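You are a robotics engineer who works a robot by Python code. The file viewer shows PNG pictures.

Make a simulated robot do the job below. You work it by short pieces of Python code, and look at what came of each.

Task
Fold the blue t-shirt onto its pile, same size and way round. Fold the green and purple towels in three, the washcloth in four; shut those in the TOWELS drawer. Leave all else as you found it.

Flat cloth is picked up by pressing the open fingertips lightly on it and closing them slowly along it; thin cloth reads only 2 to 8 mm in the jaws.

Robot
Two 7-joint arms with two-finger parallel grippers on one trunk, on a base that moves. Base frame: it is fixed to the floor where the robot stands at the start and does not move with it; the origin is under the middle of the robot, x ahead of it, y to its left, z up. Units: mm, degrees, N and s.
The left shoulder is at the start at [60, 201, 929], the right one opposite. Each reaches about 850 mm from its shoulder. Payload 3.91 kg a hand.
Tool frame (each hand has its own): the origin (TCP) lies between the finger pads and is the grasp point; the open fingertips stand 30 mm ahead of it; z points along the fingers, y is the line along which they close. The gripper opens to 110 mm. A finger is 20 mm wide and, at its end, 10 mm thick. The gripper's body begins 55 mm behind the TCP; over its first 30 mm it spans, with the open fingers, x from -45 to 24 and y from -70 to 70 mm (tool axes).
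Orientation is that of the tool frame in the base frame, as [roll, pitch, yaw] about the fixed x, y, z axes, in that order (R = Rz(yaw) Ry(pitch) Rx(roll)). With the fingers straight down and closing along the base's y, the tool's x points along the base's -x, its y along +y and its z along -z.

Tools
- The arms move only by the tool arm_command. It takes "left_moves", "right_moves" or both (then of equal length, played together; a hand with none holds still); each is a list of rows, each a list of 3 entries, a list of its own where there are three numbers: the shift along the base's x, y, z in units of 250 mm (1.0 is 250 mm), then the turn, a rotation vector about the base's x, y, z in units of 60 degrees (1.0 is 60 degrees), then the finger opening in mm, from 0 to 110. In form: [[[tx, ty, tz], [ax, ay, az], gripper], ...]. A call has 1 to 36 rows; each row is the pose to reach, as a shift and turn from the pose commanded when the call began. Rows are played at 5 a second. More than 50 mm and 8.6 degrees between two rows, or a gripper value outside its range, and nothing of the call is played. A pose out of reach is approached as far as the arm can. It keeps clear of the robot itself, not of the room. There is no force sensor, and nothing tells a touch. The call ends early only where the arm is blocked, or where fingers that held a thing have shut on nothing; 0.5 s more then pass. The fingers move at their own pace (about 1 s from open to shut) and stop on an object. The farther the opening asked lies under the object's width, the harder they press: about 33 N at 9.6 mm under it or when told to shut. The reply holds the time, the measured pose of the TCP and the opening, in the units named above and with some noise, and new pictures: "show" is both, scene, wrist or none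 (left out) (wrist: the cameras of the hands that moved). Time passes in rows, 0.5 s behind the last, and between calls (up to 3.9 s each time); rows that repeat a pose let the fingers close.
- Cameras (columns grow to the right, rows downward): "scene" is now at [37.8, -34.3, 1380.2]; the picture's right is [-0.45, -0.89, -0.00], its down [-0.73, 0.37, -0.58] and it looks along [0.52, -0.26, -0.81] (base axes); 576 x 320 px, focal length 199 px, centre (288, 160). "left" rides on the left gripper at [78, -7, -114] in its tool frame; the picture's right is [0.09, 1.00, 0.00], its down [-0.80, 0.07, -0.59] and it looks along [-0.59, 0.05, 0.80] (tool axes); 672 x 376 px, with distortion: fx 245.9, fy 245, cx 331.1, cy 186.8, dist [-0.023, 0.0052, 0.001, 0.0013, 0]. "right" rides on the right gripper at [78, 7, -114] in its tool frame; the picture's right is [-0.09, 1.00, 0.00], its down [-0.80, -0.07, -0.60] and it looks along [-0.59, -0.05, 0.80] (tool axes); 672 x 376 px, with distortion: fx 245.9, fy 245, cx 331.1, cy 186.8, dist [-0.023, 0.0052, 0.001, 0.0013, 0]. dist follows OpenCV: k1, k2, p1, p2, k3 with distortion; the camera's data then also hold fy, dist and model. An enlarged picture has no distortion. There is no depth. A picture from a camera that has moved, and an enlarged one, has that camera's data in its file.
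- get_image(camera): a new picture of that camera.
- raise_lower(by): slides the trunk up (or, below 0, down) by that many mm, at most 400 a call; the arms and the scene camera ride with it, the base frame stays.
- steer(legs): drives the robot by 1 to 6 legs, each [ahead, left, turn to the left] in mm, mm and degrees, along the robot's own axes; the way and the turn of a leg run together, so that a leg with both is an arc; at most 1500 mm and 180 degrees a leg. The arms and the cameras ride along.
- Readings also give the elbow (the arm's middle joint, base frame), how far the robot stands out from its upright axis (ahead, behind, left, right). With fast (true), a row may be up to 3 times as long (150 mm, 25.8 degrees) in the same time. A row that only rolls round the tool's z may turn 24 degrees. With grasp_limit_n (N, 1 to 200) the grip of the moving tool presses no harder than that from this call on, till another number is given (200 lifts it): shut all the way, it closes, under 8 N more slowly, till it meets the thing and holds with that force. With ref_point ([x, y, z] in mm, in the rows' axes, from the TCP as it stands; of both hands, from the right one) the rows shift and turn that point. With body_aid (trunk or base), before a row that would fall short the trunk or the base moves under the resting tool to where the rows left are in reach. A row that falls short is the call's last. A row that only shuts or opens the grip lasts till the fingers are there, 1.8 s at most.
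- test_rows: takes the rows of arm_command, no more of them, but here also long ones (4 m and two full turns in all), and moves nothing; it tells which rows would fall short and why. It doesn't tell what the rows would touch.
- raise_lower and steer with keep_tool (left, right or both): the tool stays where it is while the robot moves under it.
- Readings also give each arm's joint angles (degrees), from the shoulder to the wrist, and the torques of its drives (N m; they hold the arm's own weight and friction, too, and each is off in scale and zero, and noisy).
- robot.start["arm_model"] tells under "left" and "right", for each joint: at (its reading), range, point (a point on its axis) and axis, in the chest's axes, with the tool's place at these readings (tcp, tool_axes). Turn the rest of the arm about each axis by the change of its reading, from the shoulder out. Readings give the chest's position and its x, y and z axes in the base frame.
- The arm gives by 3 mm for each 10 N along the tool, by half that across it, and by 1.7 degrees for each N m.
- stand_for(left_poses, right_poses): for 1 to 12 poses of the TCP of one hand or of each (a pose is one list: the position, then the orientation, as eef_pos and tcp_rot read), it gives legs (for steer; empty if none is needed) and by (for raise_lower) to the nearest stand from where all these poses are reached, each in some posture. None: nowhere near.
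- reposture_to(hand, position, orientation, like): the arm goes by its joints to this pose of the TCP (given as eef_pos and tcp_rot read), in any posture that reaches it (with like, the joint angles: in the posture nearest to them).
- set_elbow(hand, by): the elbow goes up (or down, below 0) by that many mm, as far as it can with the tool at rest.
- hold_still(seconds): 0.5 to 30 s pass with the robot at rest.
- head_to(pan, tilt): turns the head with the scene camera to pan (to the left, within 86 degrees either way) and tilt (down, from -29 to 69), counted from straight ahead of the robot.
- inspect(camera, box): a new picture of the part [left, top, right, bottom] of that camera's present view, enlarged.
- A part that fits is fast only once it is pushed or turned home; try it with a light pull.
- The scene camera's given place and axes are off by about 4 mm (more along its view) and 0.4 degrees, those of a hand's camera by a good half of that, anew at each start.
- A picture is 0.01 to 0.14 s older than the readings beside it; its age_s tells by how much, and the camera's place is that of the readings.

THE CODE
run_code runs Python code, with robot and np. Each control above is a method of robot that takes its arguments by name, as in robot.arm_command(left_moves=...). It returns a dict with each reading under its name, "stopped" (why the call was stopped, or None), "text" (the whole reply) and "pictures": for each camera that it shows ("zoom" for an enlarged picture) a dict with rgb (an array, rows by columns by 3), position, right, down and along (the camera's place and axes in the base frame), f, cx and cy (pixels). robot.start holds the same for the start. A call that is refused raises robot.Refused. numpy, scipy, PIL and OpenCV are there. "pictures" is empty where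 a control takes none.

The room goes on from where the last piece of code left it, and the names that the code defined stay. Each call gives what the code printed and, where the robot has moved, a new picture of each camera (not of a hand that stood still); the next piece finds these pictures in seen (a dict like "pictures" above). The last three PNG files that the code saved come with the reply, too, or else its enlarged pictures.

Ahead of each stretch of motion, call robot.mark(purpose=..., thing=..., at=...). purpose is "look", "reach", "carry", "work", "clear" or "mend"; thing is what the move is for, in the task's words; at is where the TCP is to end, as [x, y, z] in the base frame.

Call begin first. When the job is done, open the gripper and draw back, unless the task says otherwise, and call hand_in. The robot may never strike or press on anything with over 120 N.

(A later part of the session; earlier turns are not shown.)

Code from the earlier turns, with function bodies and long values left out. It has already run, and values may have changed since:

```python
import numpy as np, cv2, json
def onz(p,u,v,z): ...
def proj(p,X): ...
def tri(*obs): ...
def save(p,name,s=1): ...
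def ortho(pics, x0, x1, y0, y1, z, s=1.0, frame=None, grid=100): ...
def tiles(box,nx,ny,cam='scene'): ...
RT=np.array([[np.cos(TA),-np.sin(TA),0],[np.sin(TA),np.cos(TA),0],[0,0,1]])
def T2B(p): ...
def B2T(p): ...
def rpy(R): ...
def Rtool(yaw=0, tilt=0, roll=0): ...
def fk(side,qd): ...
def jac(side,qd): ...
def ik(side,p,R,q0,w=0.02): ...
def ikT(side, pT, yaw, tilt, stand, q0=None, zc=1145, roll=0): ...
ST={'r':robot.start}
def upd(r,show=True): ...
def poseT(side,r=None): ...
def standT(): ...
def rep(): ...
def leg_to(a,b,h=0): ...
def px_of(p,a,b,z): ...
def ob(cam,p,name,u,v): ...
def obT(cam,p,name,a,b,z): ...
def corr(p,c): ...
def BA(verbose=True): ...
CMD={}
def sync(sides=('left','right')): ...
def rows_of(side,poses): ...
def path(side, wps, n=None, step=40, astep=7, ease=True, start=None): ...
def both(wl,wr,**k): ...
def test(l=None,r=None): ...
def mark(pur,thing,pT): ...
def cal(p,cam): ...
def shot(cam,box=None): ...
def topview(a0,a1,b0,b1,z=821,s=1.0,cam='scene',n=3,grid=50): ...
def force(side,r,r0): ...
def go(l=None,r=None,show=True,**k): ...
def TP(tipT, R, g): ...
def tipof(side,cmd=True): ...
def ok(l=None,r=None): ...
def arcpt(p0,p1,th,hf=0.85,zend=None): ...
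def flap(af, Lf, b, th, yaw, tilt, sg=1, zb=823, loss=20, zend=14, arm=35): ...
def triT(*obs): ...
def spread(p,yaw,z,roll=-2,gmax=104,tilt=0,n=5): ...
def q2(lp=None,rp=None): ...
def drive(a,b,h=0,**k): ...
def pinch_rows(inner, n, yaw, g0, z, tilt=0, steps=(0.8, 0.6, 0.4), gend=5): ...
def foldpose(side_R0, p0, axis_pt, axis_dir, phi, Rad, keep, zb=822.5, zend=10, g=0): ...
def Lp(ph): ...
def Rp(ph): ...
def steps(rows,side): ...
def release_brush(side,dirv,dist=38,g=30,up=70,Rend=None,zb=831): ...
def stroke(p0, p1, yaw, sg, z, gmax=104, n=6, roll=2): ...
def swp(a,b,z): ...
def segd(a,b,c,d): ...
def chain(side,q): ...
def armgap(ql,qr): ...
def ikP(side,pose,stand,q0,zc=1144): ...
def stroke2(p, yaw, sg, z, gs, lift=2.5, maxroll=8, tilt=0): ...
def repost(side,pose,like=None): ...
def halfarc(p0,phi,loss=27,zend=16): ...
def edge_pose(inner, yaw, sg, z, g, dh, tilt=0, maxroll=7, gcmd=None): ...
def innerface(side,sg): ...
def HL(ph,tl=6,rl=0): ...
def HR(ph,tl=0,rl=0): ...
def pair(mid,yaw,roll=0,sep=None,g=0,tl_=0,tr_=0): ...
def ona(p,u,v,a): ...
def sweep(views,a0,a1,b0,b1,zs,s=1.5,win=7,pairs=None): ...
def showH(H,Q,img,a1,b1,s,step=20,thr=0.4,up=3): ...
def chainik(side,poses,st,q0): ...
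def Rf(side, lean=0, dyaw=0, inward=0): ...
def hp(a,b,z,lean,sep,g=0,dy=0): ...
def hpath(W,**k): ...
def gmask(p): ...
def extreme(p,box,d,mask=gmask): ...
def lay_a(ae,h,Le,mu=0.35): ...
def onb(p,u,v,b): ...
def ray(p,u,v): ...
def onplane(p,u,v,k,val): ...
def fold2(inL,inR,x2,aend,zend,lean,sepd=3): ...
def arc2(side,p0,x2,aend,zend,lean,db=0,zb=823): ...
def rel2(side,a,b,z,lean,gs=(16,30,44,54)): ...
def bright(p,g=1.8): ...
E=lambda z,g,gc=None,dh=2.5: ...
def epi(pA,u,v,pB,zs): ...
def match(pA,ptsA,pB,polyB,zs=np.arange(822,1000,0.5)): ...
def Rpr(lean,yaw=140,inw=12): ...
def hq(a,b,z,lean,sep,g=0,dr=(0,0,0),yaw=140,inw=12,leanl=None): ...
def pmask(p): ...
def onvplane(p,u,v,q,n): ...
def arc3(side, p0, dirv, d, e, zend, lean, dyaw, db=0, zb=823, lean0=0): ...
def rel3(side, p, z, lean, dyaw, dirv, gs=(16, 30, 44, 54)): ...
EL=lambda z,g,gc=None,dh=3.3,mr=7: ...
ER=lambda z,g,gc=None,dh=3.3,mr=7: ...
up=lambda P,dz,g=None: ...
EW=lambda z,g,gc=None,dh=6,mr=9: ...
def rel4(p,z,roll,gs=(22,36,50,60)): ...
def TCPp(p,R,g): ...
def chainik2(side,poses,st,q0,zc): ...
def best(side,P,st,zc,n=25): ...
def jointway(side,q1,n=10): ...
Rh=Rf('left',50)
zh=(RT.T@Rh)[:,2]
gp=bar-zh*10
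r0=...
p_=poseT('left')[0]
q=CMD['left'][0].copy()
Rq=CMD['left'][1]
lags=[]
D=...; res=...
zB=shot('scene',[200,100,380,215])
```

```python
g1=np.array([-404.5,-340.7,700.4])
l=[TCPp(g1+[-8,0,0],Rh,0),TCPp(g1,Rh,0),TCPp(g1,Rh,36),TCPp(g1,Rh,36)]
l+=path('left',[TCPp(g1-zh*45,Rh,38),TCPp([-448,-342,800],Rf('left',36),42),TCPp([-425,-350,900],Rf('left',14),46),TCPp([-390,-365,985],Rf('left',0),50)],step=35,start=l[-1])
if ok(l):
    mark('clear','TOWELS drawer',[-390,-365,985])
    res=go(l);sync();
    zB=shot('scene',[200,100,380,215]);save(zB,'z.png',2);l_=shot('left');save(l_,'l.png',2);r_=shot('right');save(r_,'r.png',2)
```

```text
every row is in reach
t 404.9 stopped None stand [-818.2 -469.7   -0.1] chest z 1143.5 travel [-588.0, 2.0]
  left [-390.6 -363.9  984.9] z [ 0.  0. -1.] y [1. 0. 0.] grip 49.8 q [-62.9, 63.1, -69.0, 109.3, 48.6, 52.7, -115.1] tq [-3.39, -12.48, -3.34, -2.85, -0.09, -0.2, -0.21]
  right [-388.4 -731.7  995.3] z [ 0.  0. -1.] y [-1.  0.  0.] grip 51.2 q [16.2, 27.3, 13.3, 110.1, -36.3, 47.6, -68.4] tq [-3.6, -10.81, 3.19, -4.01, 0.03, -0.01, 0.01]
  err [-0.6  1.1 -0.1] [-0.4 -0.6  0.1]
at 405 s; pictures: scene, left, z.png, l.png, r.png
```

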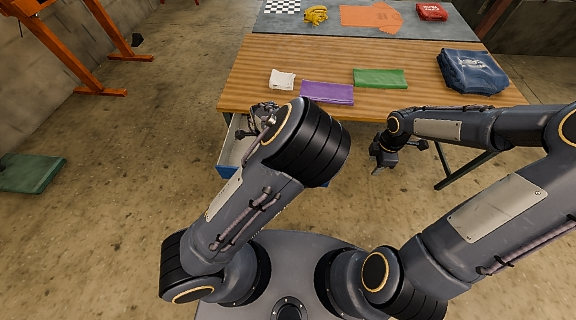

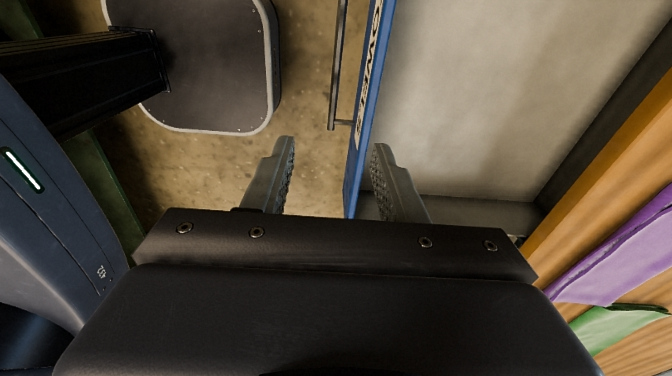

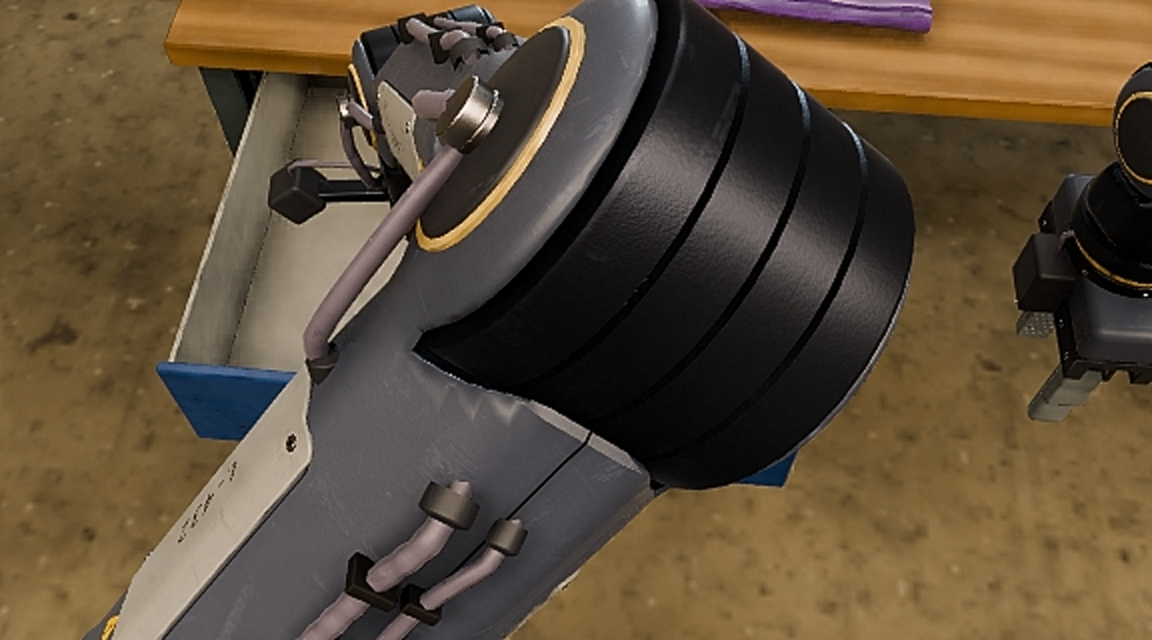

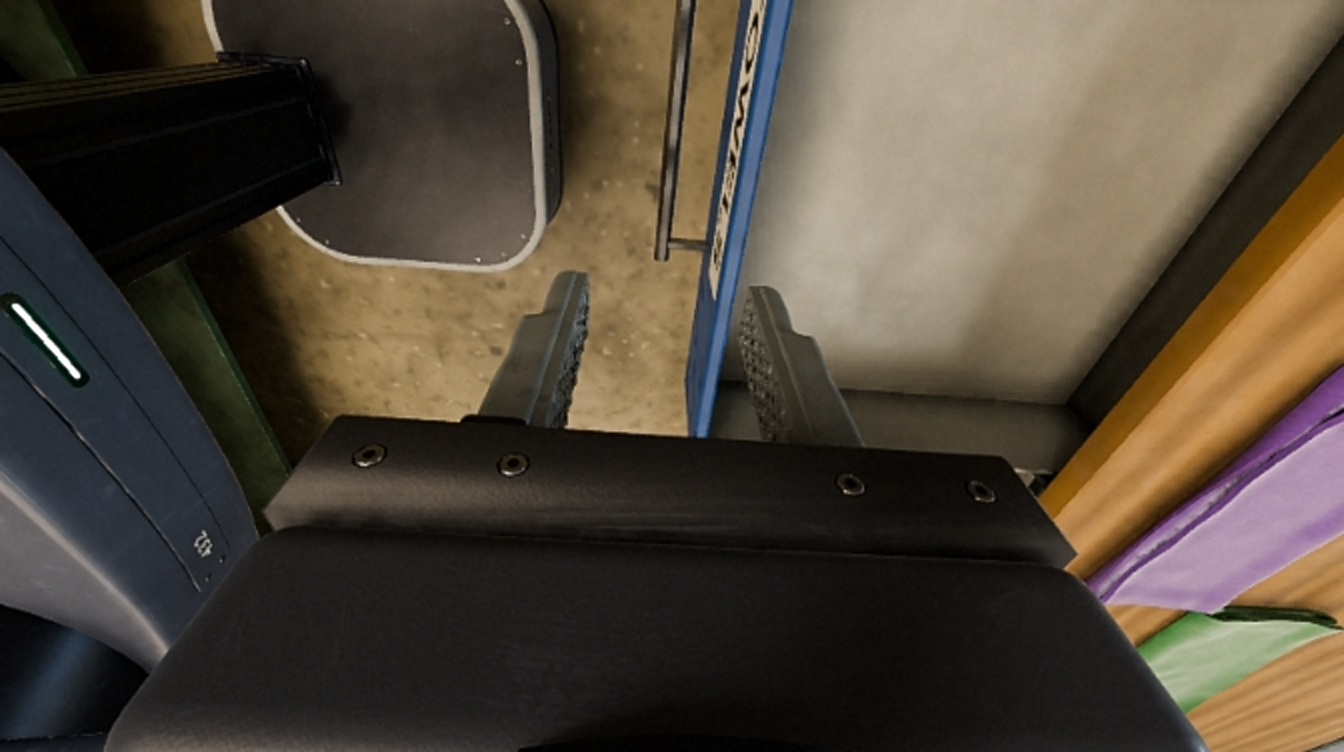

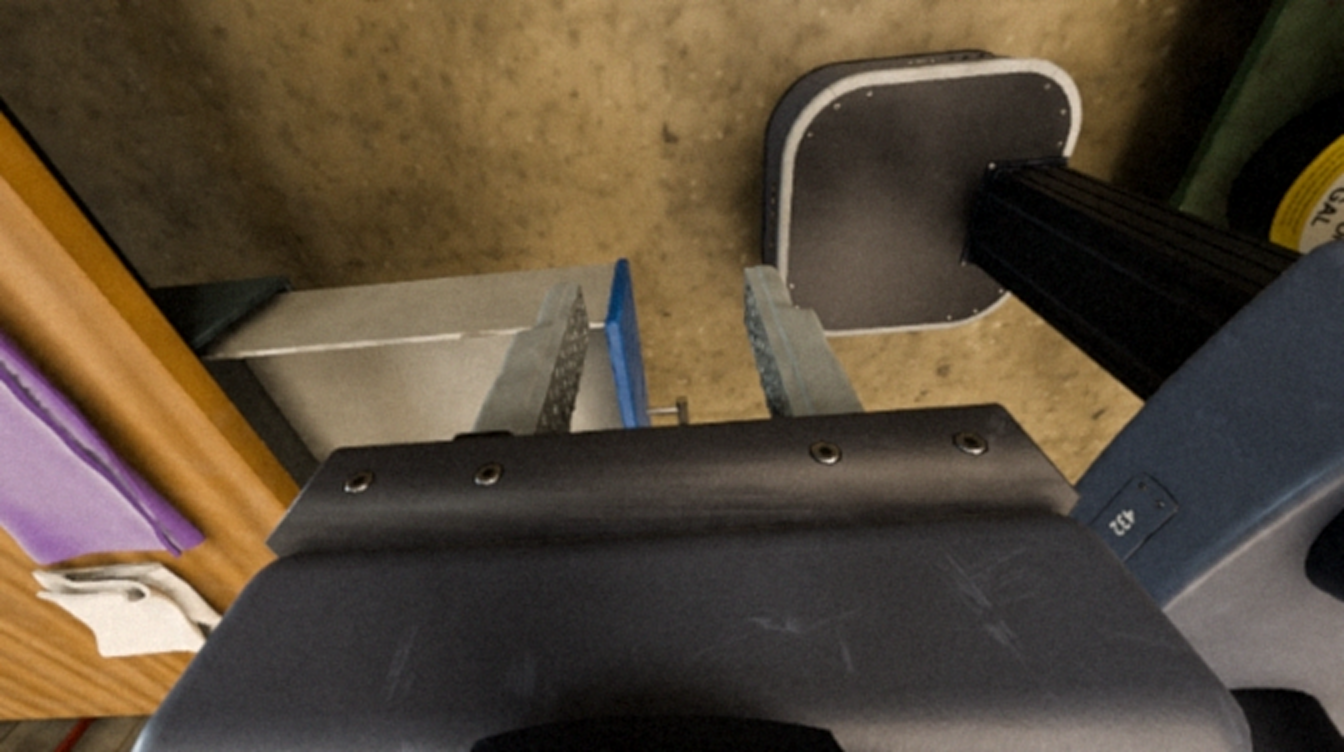

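```python
BRc=triT((zB,775,118),(l_,1067,404));print('back right floor',BRc)
zf=BRc[0][2]
print('back left floor',onplane(zB,305/2,88/2,2,zf).round(),'left floor front',onplane(zB,228/2,365/2,2,zf).round(),'right floor front',onplane(zB,776/2,410/2,2,zf).round(),onplane(l_,720/2,381/2,2,zf).round())
FT=triT((zB,809,419),(r_,616,321));print('front top right',FT,'bottom',triT((zB,783,488),(r_,626,260)))
WT=triT((zB,800,413),(r_,603,325));print('wall top',WT)
print('front top left',onplane(zB,157/2,365/2,2,FT[0][2]).round(),'left wall top',onplane(zB,174/2,360/2,2,WT[0][2]).round(),onplane(zB,265/2,75/2,2,WT[0][2]).round())
print('front inner top',onplane(l_,790/2,10/2,2,FT[0][2]).round(),onplane(l_,708/2,430/2,2,FT[0][2]).round(),'outer',onplane(l_,770/2,5/2,2,FT[0][2]).round())
print('table edge',onplane(zB,165/2,45/2,2,820).round(),onplane(zB,1110/2,105/2,2,820).round())
```

```text
back right floor (array([ 106.7, -611.4,  659.8]), [4.1, 4.1])
back left floor [ 99. -77. 660.] left floor front [-268.  -83.  660.] right floor front [-268. -612.  660.] [-302. -615.  660.]
front top right (array([-340.8, -620.6,  780.3]), [1.3, 1.3]) bottom (array([-343.5, -618.3,  654.3]), [1.9, 1.9])
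wall top (array([-330. , -614.2,  772.4]), [0.3, 0.3])
front top left [-339.  -72.  780.] left wall top [-328.  -82.  772.] [  8. -80. 772.]
front inner top [-330. -277.  780.] [-330. -580.  780.] outer [-341. -276.  780.]
table edge [ -7.   5. 820.] [  -5. -897.  820.]
at 405 s; pictures: none, as the robot has not moved
```

```python
st=standT();a0,b0=st[:2]
pl,pr=hp(a0+555,b0,915,8,200,54)
ql,e=ikP('left',pl,st,[-15,55,-8,85,-25,45,-62]);print(ql.round(),e,jointway('left',ql,7))
mark('reach','green towel',pl[0])
repost('left',pl,ql)
r=path('right',[pr],step=40);l=[(CMD['left'][0],CMD['left'][1],54)]
if ok(l,r):
    go(l,r,show=False)
    mark('reach','green towel',[236,-805,945])
    drive(-315,-905,0)
    save(topview(180,440,-1100,-710,z=830,s=2.4),'tv.png');l_=shot('left');r_=shot('right');save(l_,'l.png',2);save(r_,'r.png',2)
```

```text
[-16.  53.  -7.  86. -25.  40. -60.] 0.0014000395444183388 [[-397, -362, 957], [-400, -353, 930], [-394, -350, 911], [-377, -352, 899], [-349, -358, 893], [-310, -365, 898], [-263, -370, 915]]
t 407.3 stopped None stand [-818.2 -469.7   -0.1] chest z 1143.8 travel [-588.0, 2.0]
  left [-267.2 -369.1  944.3] z [ 0.14 -0.   -0.99] y [ 0.99 -0.    0.14] grip 49.8 q [-16.3, 52.0, -6.9, 88.2, -25.4, 39.0, -59.6] tq [-5.55, -16.19, 1.52, -4.01, -0.1, -0.32, -0.15]
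  right [-388.4 -731.2  995.6] z [ 0.  0. -1.] y [-1.  0. -0.] grip 51.2 q [16.2, 27.2, 13.3, 110.2, -36.3, 47.6, -68.4] tq [-3.68, -10.39, 2.83, -3.98, -0.06, -0.11, 0.05]
every row is in reach
t 413.8 stopped None stand [-307.  -903.     0.2] chest z 1143.7 travel [-588.0, 2.0]
  left [ 241.7 -802.2  944.4] z [ 0.13 -0.   -0.99] y [ 0.99 -0.    0.13] grip 53.8 q [-16.5, 51.9, -7.0, 88.2, -25.3, 39.1, -59.6] tq [-5.2, -16.13, 2.24, -3.97, -0.21, -0.19, -0.09]
  right [  242.1 -1001.    944.7] z [ 0.14 -0.   -0.99] y [-0.99  0.   -0.14] grip 54.3 q [-5.7, 52.4, 10.0, 88.1, -43.9, 44.7, -46.5] tq [-5.13, -14.33, 3.57, -4.43, -0.04, -0.07, -0.01]
at 414 s; pictures: scene, right, left, tv.png, l.png, r.png
```

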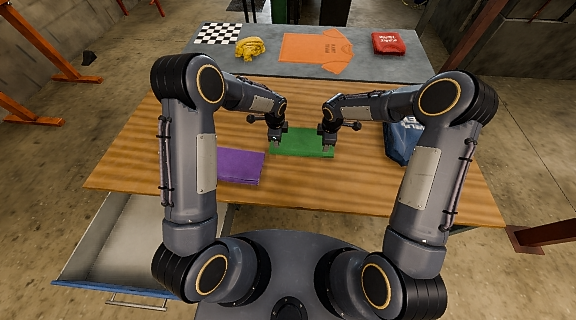

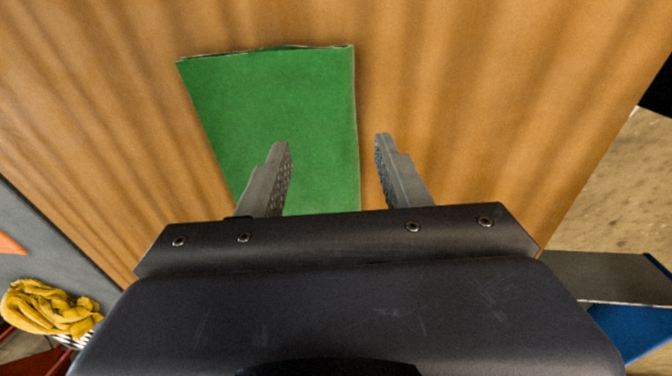

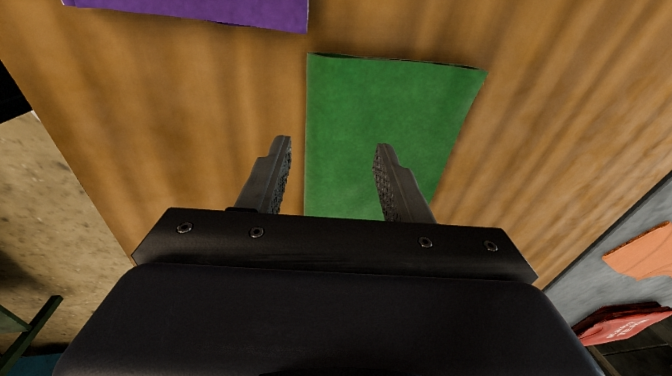

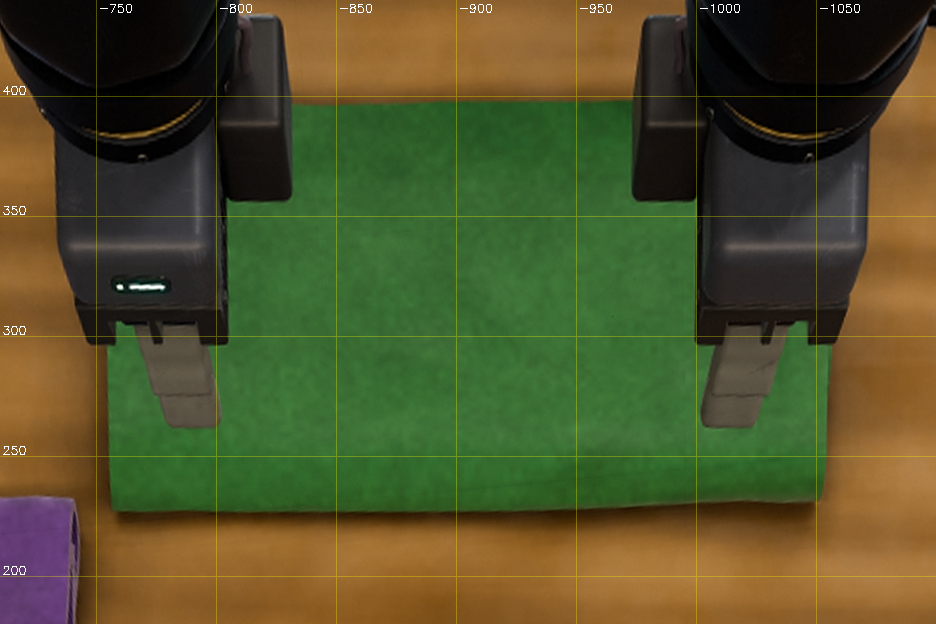

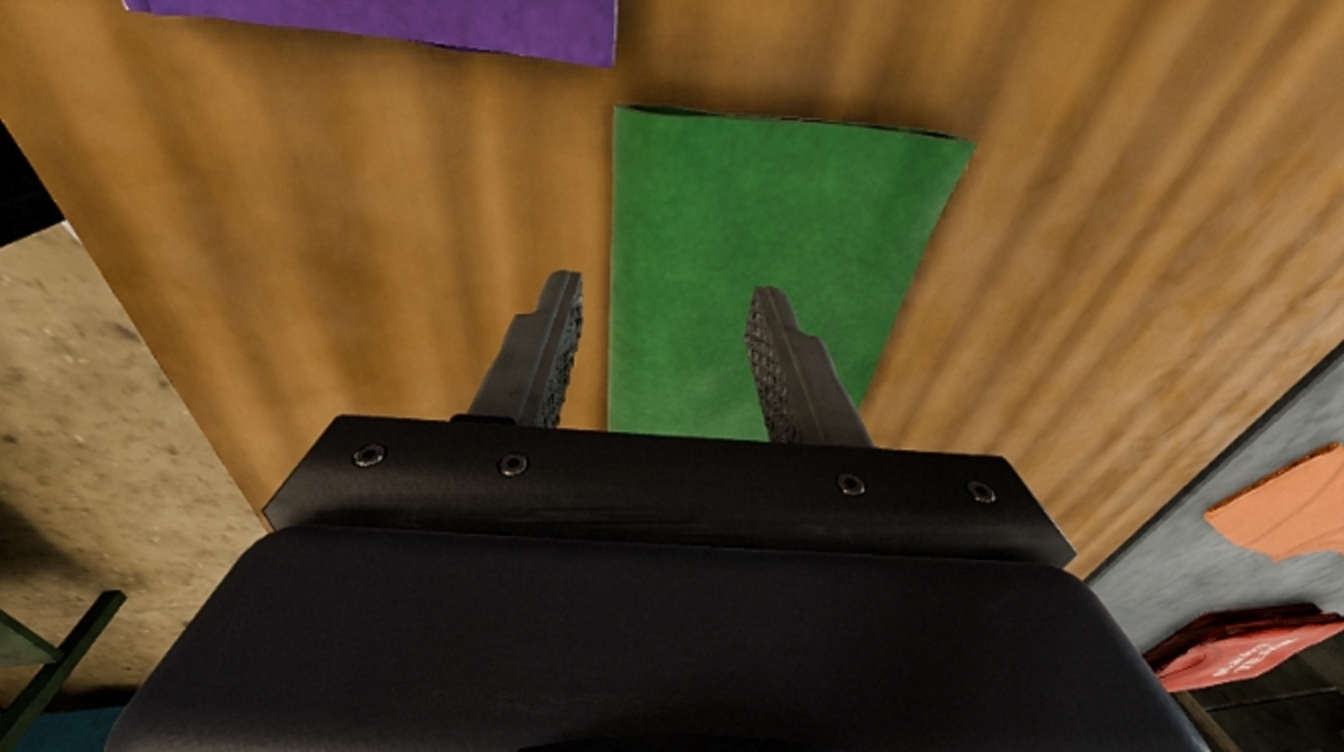

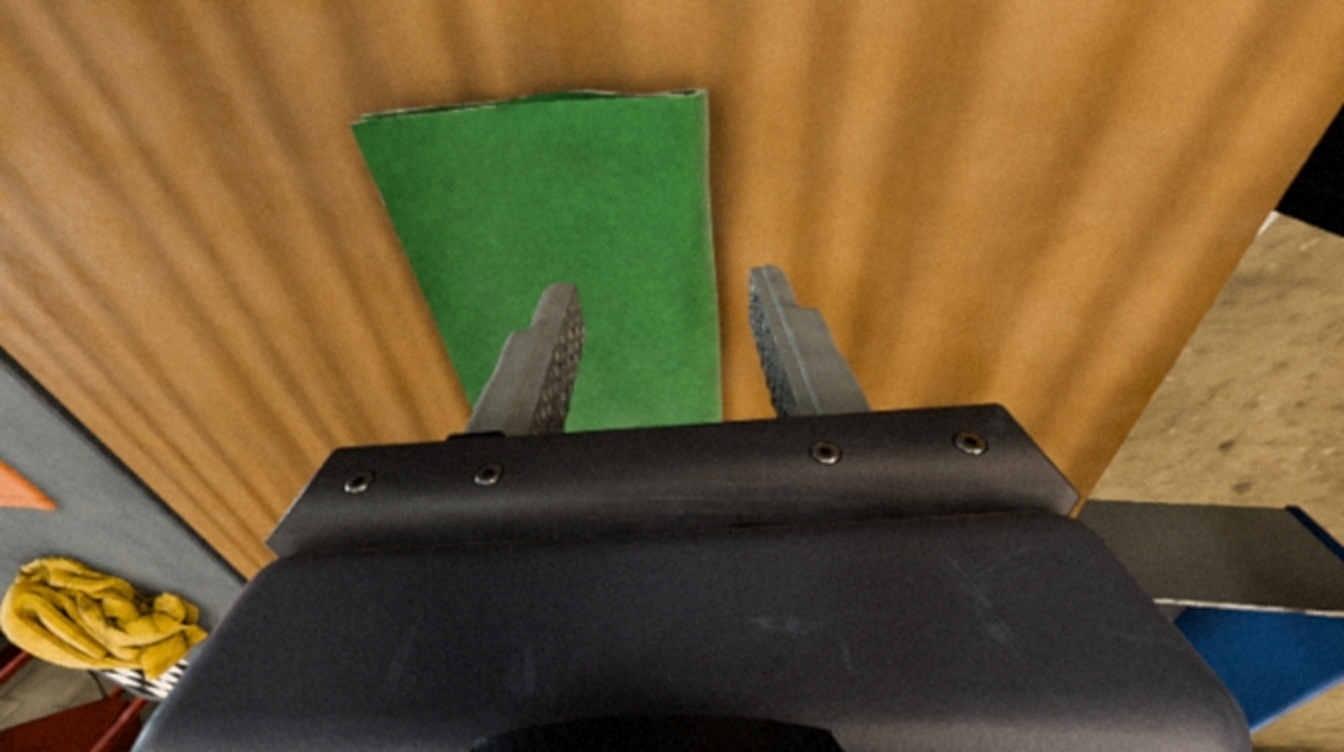

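```python
s=shot('scene');save(s,'s.png',2)
l_=shot('left');r_=shot('right');save(l_,'l.png',2);save(r_,'r.png',2)
rep()
```

```text
t 413.8 stopped None stand [-307.  -903.     0.2] chest z 1143.7 travel [-588.0, 2.0]
  left [ 241.7 -802.2  944.4] z [ 0.13 -0.   -0.99] y [ 0.99 -0.    0.13] grip 53.8 q [-16.5, 51.9, -7.0, 88.2, -25.3, 39.1, -59.6] tq [-5.2, -16.13, 2.24, -3.97, -0.21, -0.19, -0.09]
  right [  242.1 -1001.    944.7] z [ 0.14 -0.   -0.99] y [-0.99  0.   -0.14] grip 54.3 q [-5.7, 52.4, 10.0, 88.1, -43.9, 44.7, -46.5] tq [-5.13, -14.33, 3.57, -4.43, -0.04, -0.07, -0.01]
at 414 s; pictures: s.png, l.png, r.png
```

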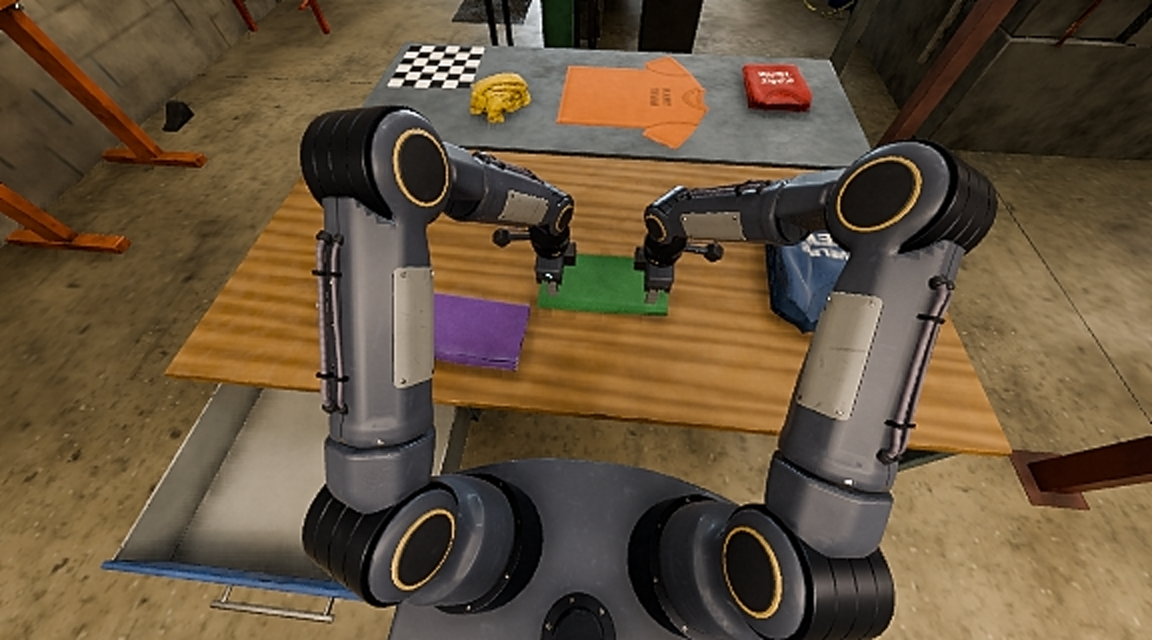

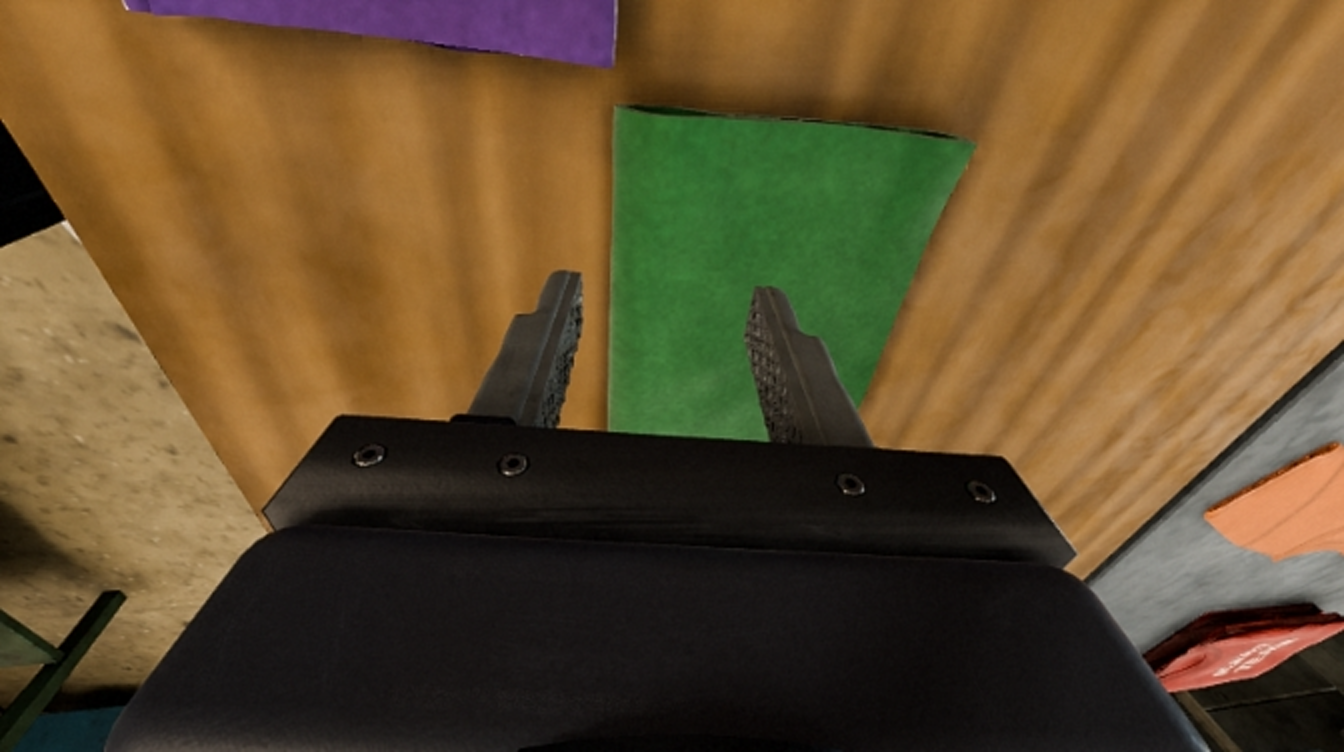

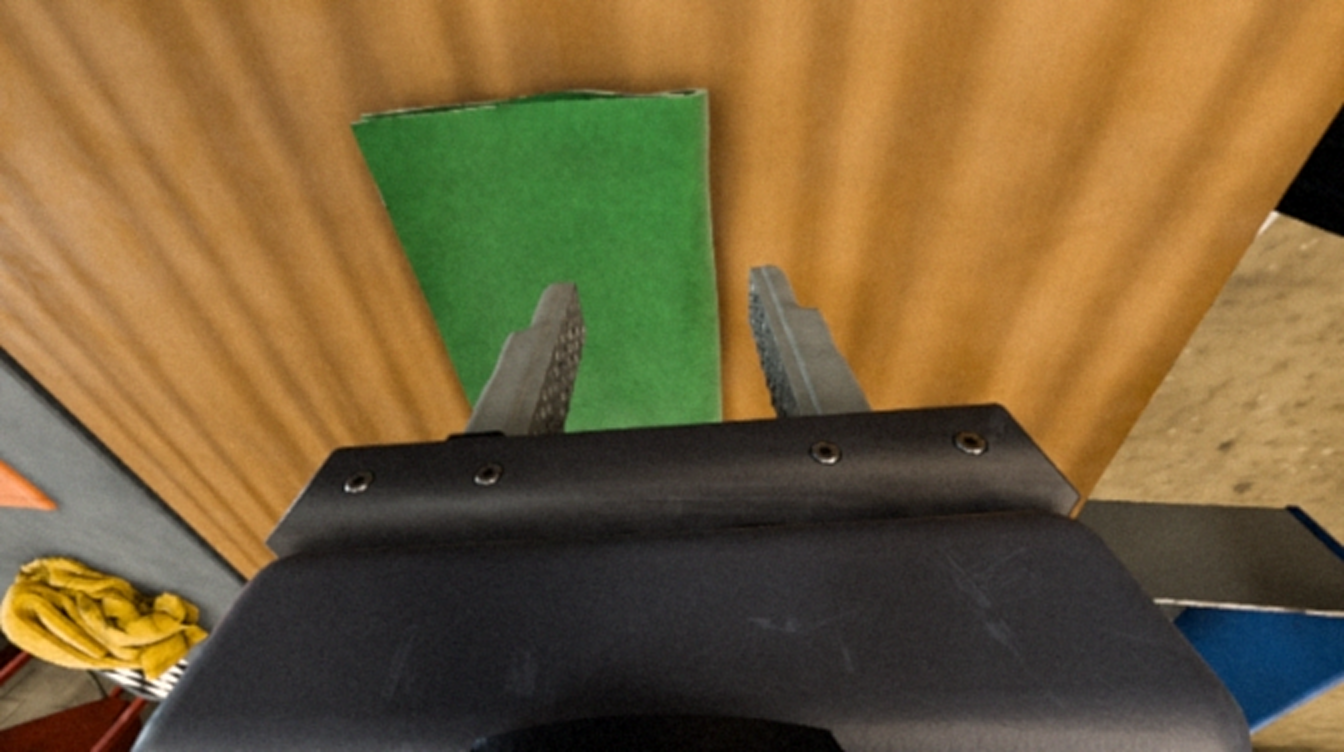

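```python
for v in (110,200,270,350,420):
    u={110:614,200:612,270:610,350:609,420:608}[v]
    print('L',v,[onplane(l_,u/2,v/2,2,z).round(1) for z in (823,828)])
for u,v in ((707,95),(711,200),(717,290),(720,350),(721,415)):
    print('R',v,[onplane(r_,u/2,v/2,2,z).round(1) for z in (823,828)])
print(onplane(l_,975/2,143/2,2,828),onplane(r_,353/2,124/2,2,828))
z1=shot('left',[280,30,500,130]);save(z1,'z1.png',2)
z2=shot('right',[160,20,380,120]);save(z2,'z2.png',2)
```

```text
L 110 [array([ 234.1, -758.5,  823. ]), array([ 233.8, -757.7,  828. ])]
L 200 [array([ 234.3, -796.9,  823. ]), array([ 234. , -795.3,  828. ])]
L 270 [array([ 234.2, -832.8,  823. ]), array([ 233.9, -830.5,  828. ])]
L 350 [array([ 234.7, -882.7,  823. ]), array([ 234.4, -879.3,  828. ])]
L 420 [array([ 235.1, -936.9,  823. ]), array([ 234.8, -932.4,  828. ])]
R 95 [array([  235.7, -1052.4,   823. ]), array([  235.4, -1053. ,   828. ])]
R 200 [array([  235.5, -1008. ,   823. ]), array([  235.1, -1009.5,   828. ])]
R 290 [array([ 233.9, -960.4,  823. ]), array([ 233.6, -963. ,  828. ])]
R 350 [array([ 233.1, -922.1,  823. ]), array([ 232.8, -925.4,  828. ])]
R 415 [array([ 233.5, -872.2,  823. ]), array([ 233.3, -876.7,  828. ])]
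[ 406.16035198 -760.25504785  828.        ] [  401.64193858 -1054.34427035   828.        ]
at 414 s; pictures: z1.png, z2.png
```

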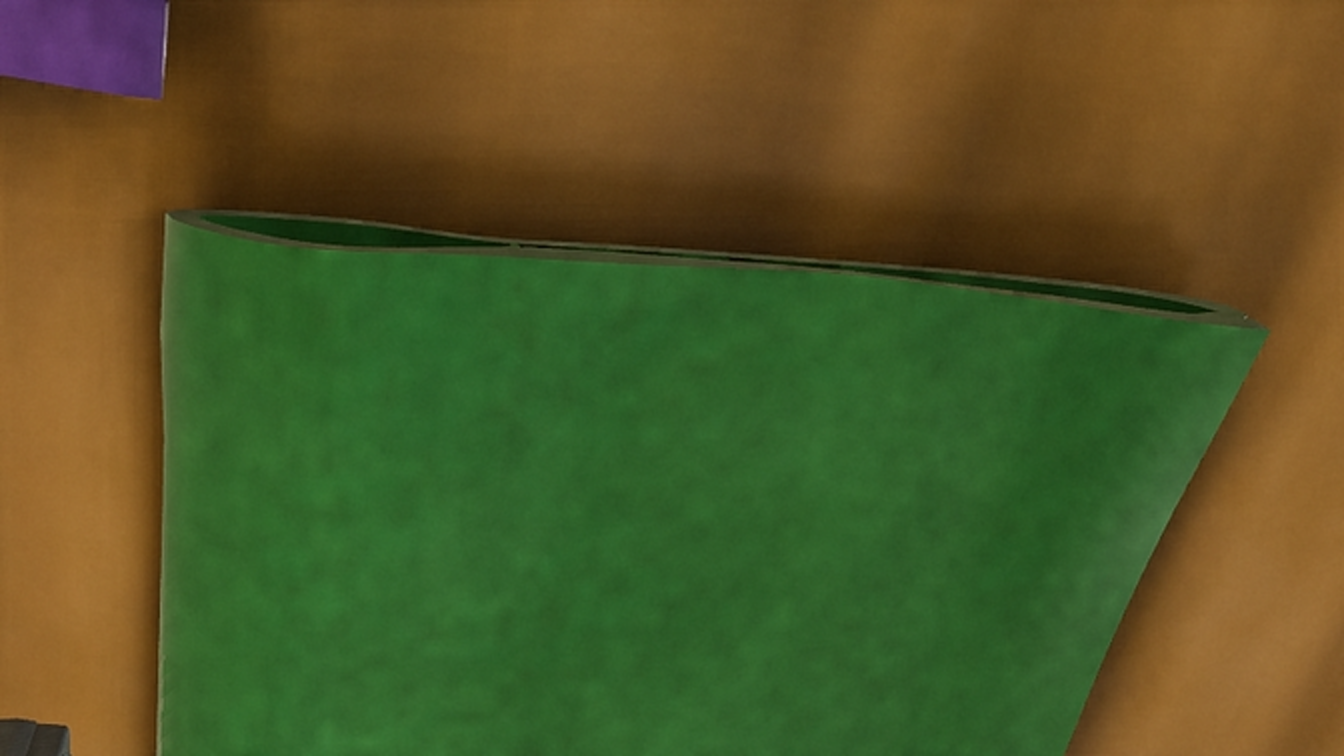

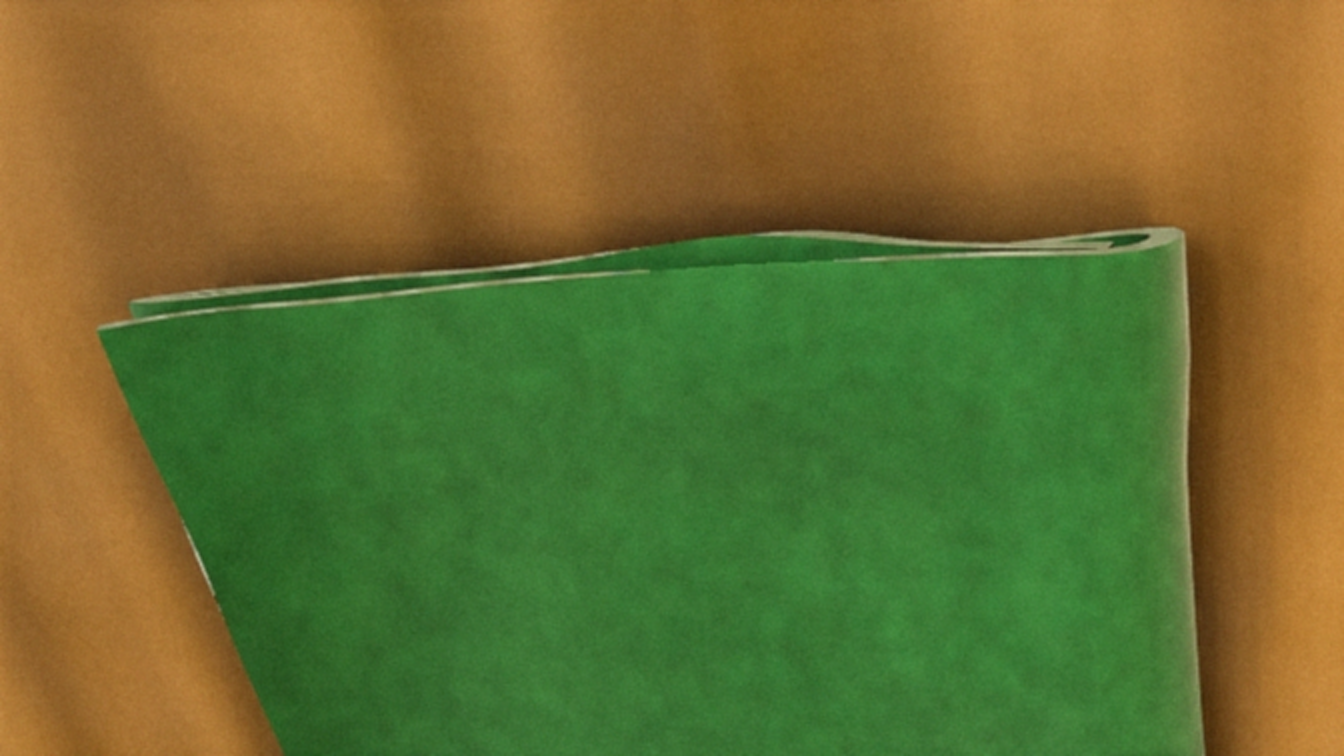

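```python
iL=(281.5,-806);iR=(282.3,-1004);zi=827.5
PL=lambda g,z=zi,gc=None:edge_pose(iL,-90,+1,z,g,8,0,12,gc)
PR=lambda g,z=zi,gc=None:edge_pose(iR,90,-1,z,g,8,0,12,gc)
for P in (PL(54),PR(54)):
    Rt=RT.T@P[1];t=P[0]+30*Rt[:,2];print(t+27*Rt[:,1],t-27*Rt[:,1],Rt[:,2])
l,r=both([PL(54,850)],[PR(54,850)],step=35)
l+=[PL(54,838),PL(54,831),PL(54)];r+=[PR(54,838),PR(54,831),PR(54)]
print(len(l),ok(l,r))
mark('reach','green towel',PL(54)[0])
r0=ST['r']
go(l,r)
print(innerface('left',1),innerface('right',-1),innerface('left',-1),innerface('right',1))
```

```text
[ 281.5 -806.   827.5] [ 228.09588031 -806.          819.5       ] [ 0.14814815  0.         -0.98896518]
[  228.89588031 -1004.           819.5       ] [  282.3 -1004.    827.5] [ 0.14814815 -0.         -0.98896518]
every row is in reach
5 True
t 415.3 stopped None stand [-307.  -903.     0.2] chest z 1143.9 travel [-588.0, 2.0]
  left [ 250.2 -806.2  855. ] z [ 0.15  0.   -0.99] y [0.99 0.   0.15] grip 53.8 q [-14.5, 64.2, -9.1, 84.4, -27.4, 29.4, -57.0] tq [-5.27, -15.53, 1.59, -2.95, -0.19, -0.26, -0.05]
  right [  251.1 -1004.1   855.3] z [ 0.15 -0.   -0.99] y [-0.99 -0.   -0.15] grip 54.3 q [-4.8, 63.7, 5.0, 84.5, -48.5, 35.0, -43.5] tq [-4.85, -13.55, 2.81, -3.27, 0.05, -0.05, -0.05]
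  err [-0.2 -0.2  1.8] [-0.1 -0.1  2.1]
[ 281.28422874 -806.05671295  829.35984836] [  282.4571865  -1004.13191836   829.75195358] [ 228.08919195 -806.13551471  821.31485914] [  228.78196845 -1004.14625355   821.53850355]
at 415 s; pictures: scene, right, left
```

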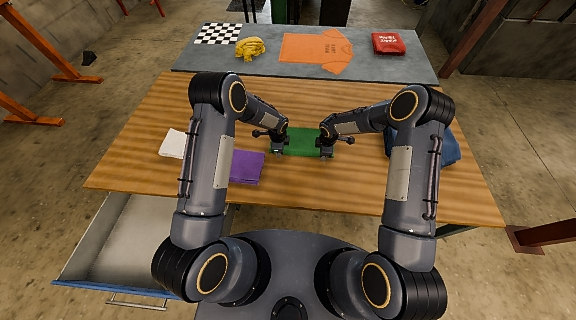

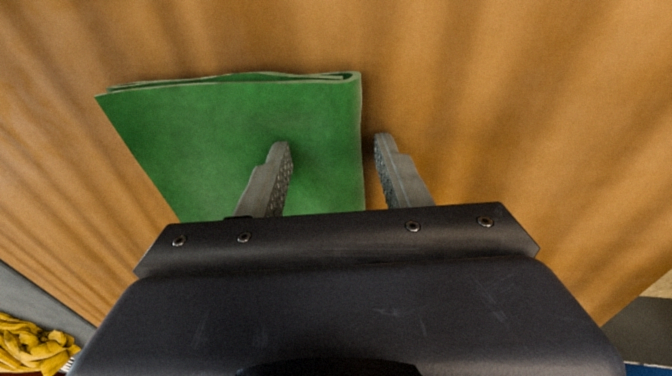

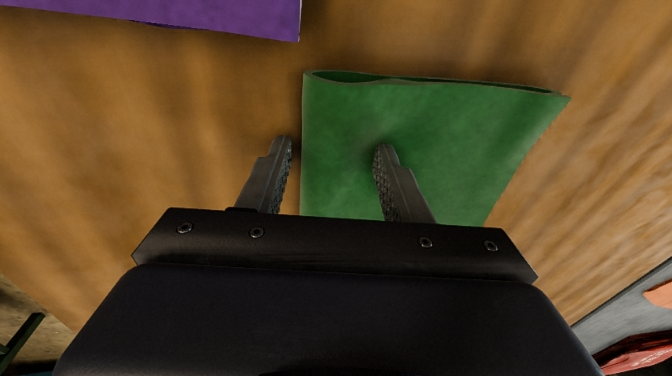

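```python
PL=lambda g,z=zi,gc=None:edge_pose(iL,-90,+1,z,g,6.5,0,12,gc)
PR=lambda g,z=zi,gc=None:edge_pose(iR,90,-1,z,g,6.5,0,12,gc)
gs=(49,44,39,34,30)
mark('reach','green towel',PL(30)[0])
go([PL(g) for g in gs],[PR(g) for g in gs])
print(innerface('left',1),innerface('right',-1),innerface('left',-1),innerface('right',1))
z1=shot('left',[230,40,470,215]);save(z1,'z1.png',1)
z2=shot('right',[200,40,440,215]);save(z2,'z2.png',1)
```

```text
t 416.8 stopped None stand [-307.  -903.     0.2] chest z 1143.8 travel [-588.0, 2.0]
  left [ 260.1 -806.   855.4] z [ 0.21  0.   -0.98] y [0.98 0.   0.21] grip 30.2 q [-15.8, 64.5, -11.1, 84.8, -28.6, 25.6, -55.1] tq [-4.85, -16.39, 0.79, -3.03, -0.11, -0.26, -0.11]
  right [  260.9 -1003.6   855.2] z [ 0.21  0.   -0.98] y [-0.98  0.   -0.21] grip 30.1 q [-6.0, 63.7, 3.0, 84.9, -50.5, 31.2, -41.0] tq [-5.21, -14.21, 2.21, -3.42, -0.14, -0.27, 0.04]
  err [-0.5 -0.   1.7] [-0.5  0.4  1.5]
[ 281.07881743 -805.90235092  829.19519816] [  281.81311217 -1003.5193947    828.98480264] [ 251.53876663 -805.93199048  822.91630335] [  252.37095236 -1003.44616336   822.72669887]
at 417 s; pictures: scene, right, left, z1.png, z2.png
```

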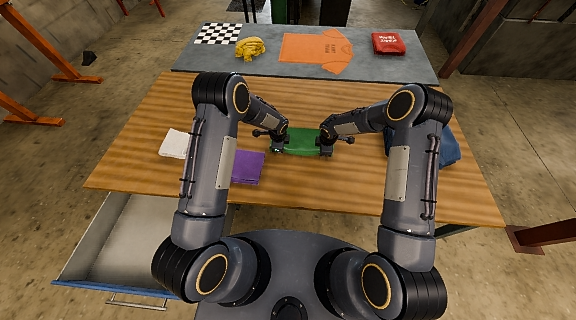

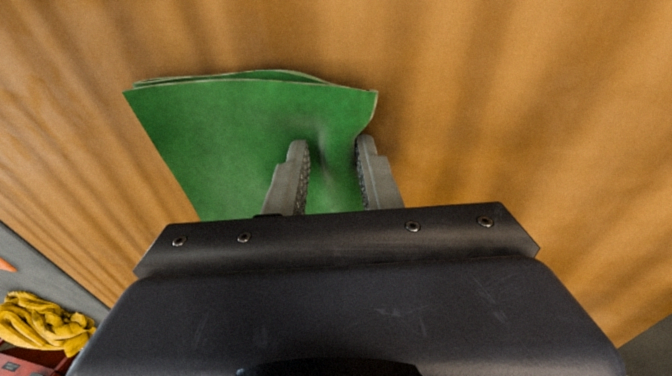

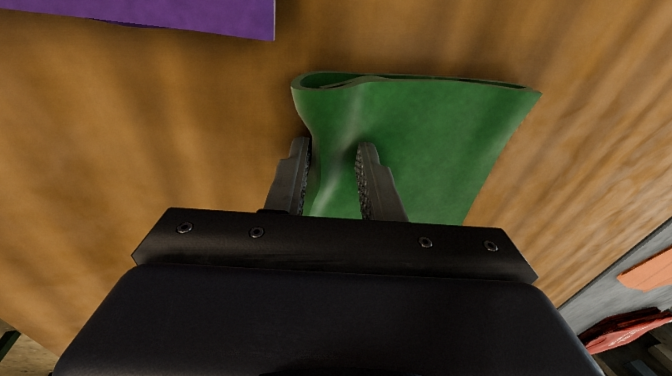

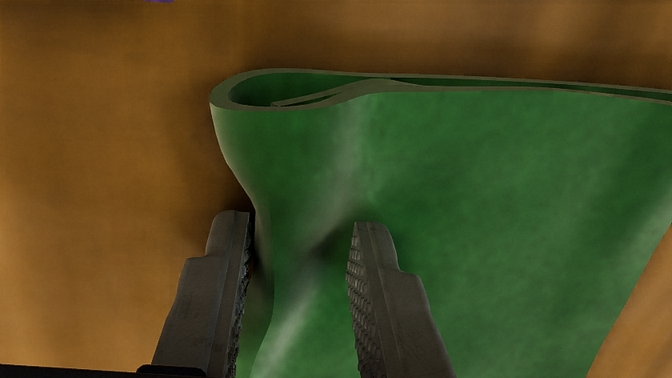

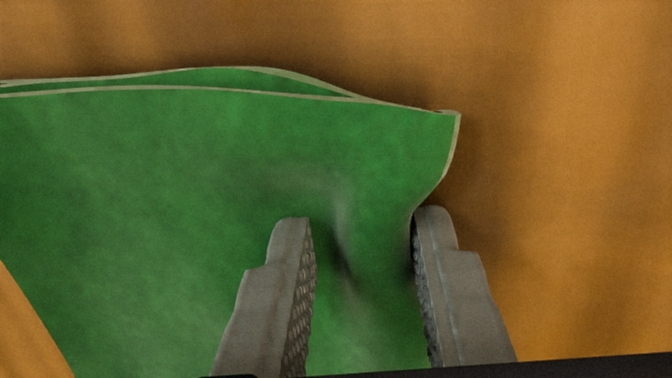

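```python
mark('reach','green towel',PL(14)[0])
seq=[(25,None),(20,None),(16,None),(13,12),(12,0)]
go([PL(g,zi+0.5,gc) for g,gc in seq],[PR(g,zi+0.5,gc) for g,gc in seq])
z1=shot('left',[230,40,470,215]);save(z1,'z1.png',1)
z2=shot('right',[200,40,440,215]);save(z2,'z2.png',1)
```

```text
t 423.6 stopped None stand [-307.  -903.     0.2] chest z 1143.8 travel [-588.0, 2.0]
  left [ 269.3 -806.7  857.8] z [ 0.21 -0.   -0.98] y [ 0.98 -0.    0.21] grip 8.7 q [-15.1, 64.8, -10.3, 82.8, -28.4, 26.9, -56.1] tq [-4.06, -16.04, 0.67, -2.75, -0.32, 0.01, -0.16]
  right [  270.4 -1003.    858.2] z [ 0.21  0.   -0.98] y [-0.98 -0.   -0.21] grip 10.8 q [-5.7, 64.2, 3.7, 82.7, -49.9, 32.6, -42.5] tq [-4.25, -14.16, 1.48, -3.35, -0.25, 0.1, -0.01]
  err [-0.1 -0.7  1.7] [0.2 1.  2.1]
at 424 s; pictures: scene, right, left, z1.png, z2.png
```

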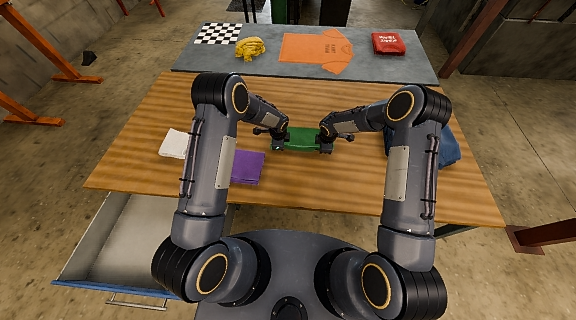

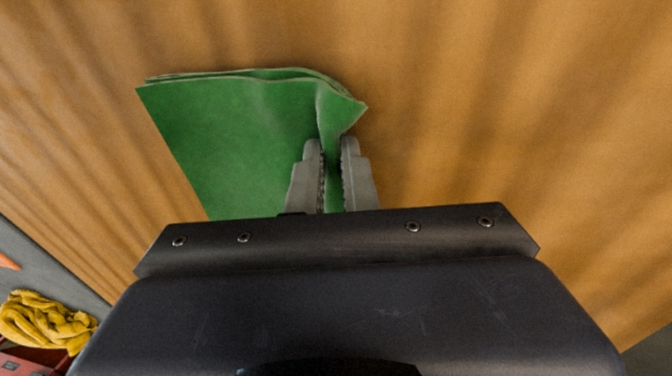

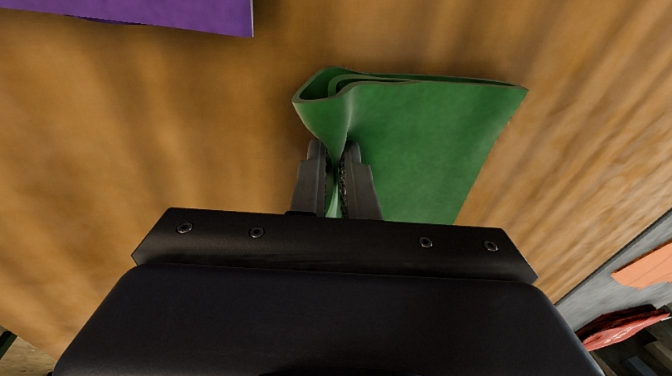

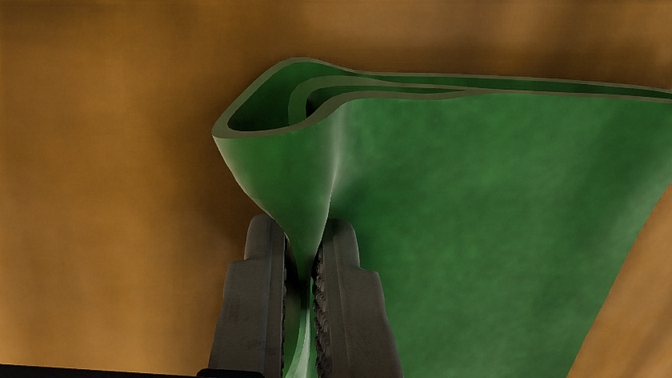

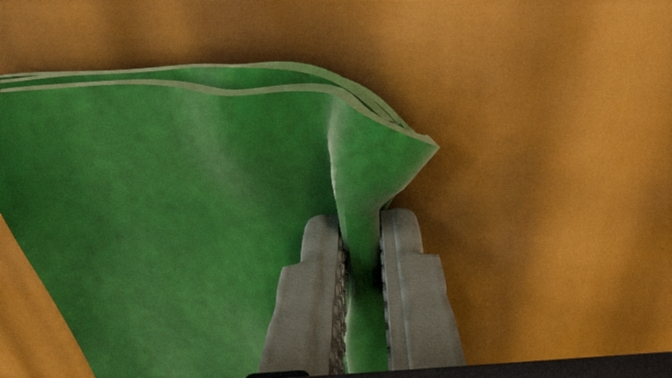

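```python
print(tipof('left'),tipof('right'))
bm=-905;sep=198
W=[hp(277,bm,850,12,sep),hp(285,bm,900,11,sep),hp(280,bm,960,10,sep),hp(255,bm,1010,10,sep)]
l,r=hpath(W,step=22)
print(len(l),ok(l,r))
mark('carry','green towel',W[-1][0][0])
go(l,r)
s=shot('scene',[220,80,390,190]);save(s,'s.png',2)
```

```text
[ 275.6311144  -806.          826.75252986] [  276.4311144  -1004.           826.75252986]
every row is in reach
9 True
t 425.9 stopped None stand [-307.  -903.     0.2] chest z 1143.7 travel [-588.0, 2.0]
  left [ 249.4 -805.5 1039.6] z [ 0.18 -0.   -0.98] y [0.98 0.   0.18] grip 8.3 q [-18.9, 42.4, -4.4, 85.6, -24.9, 49.7, -60.2] tq [-5.01, -15.37, 2.15, -5.03, -0.24, -0.16, -0.11]
  right [  249.6 -1003.3  1039.4] z [ 0.17 -0.   -0.99] y [-0.99 -0.   -0.17] grip 8.4 q [-7.4, 43.2, 13.1, 85.3, -39.0, 54.9, -51.3] tq [-4.74, -13.59, 3.56, -5.5, -0.08, -0.03, -0.04]
  err [-0.4  0.5  0.1] [-0.2  0.7 -0.1]
at 426 s; pictures: scene, right, left, s.png
```

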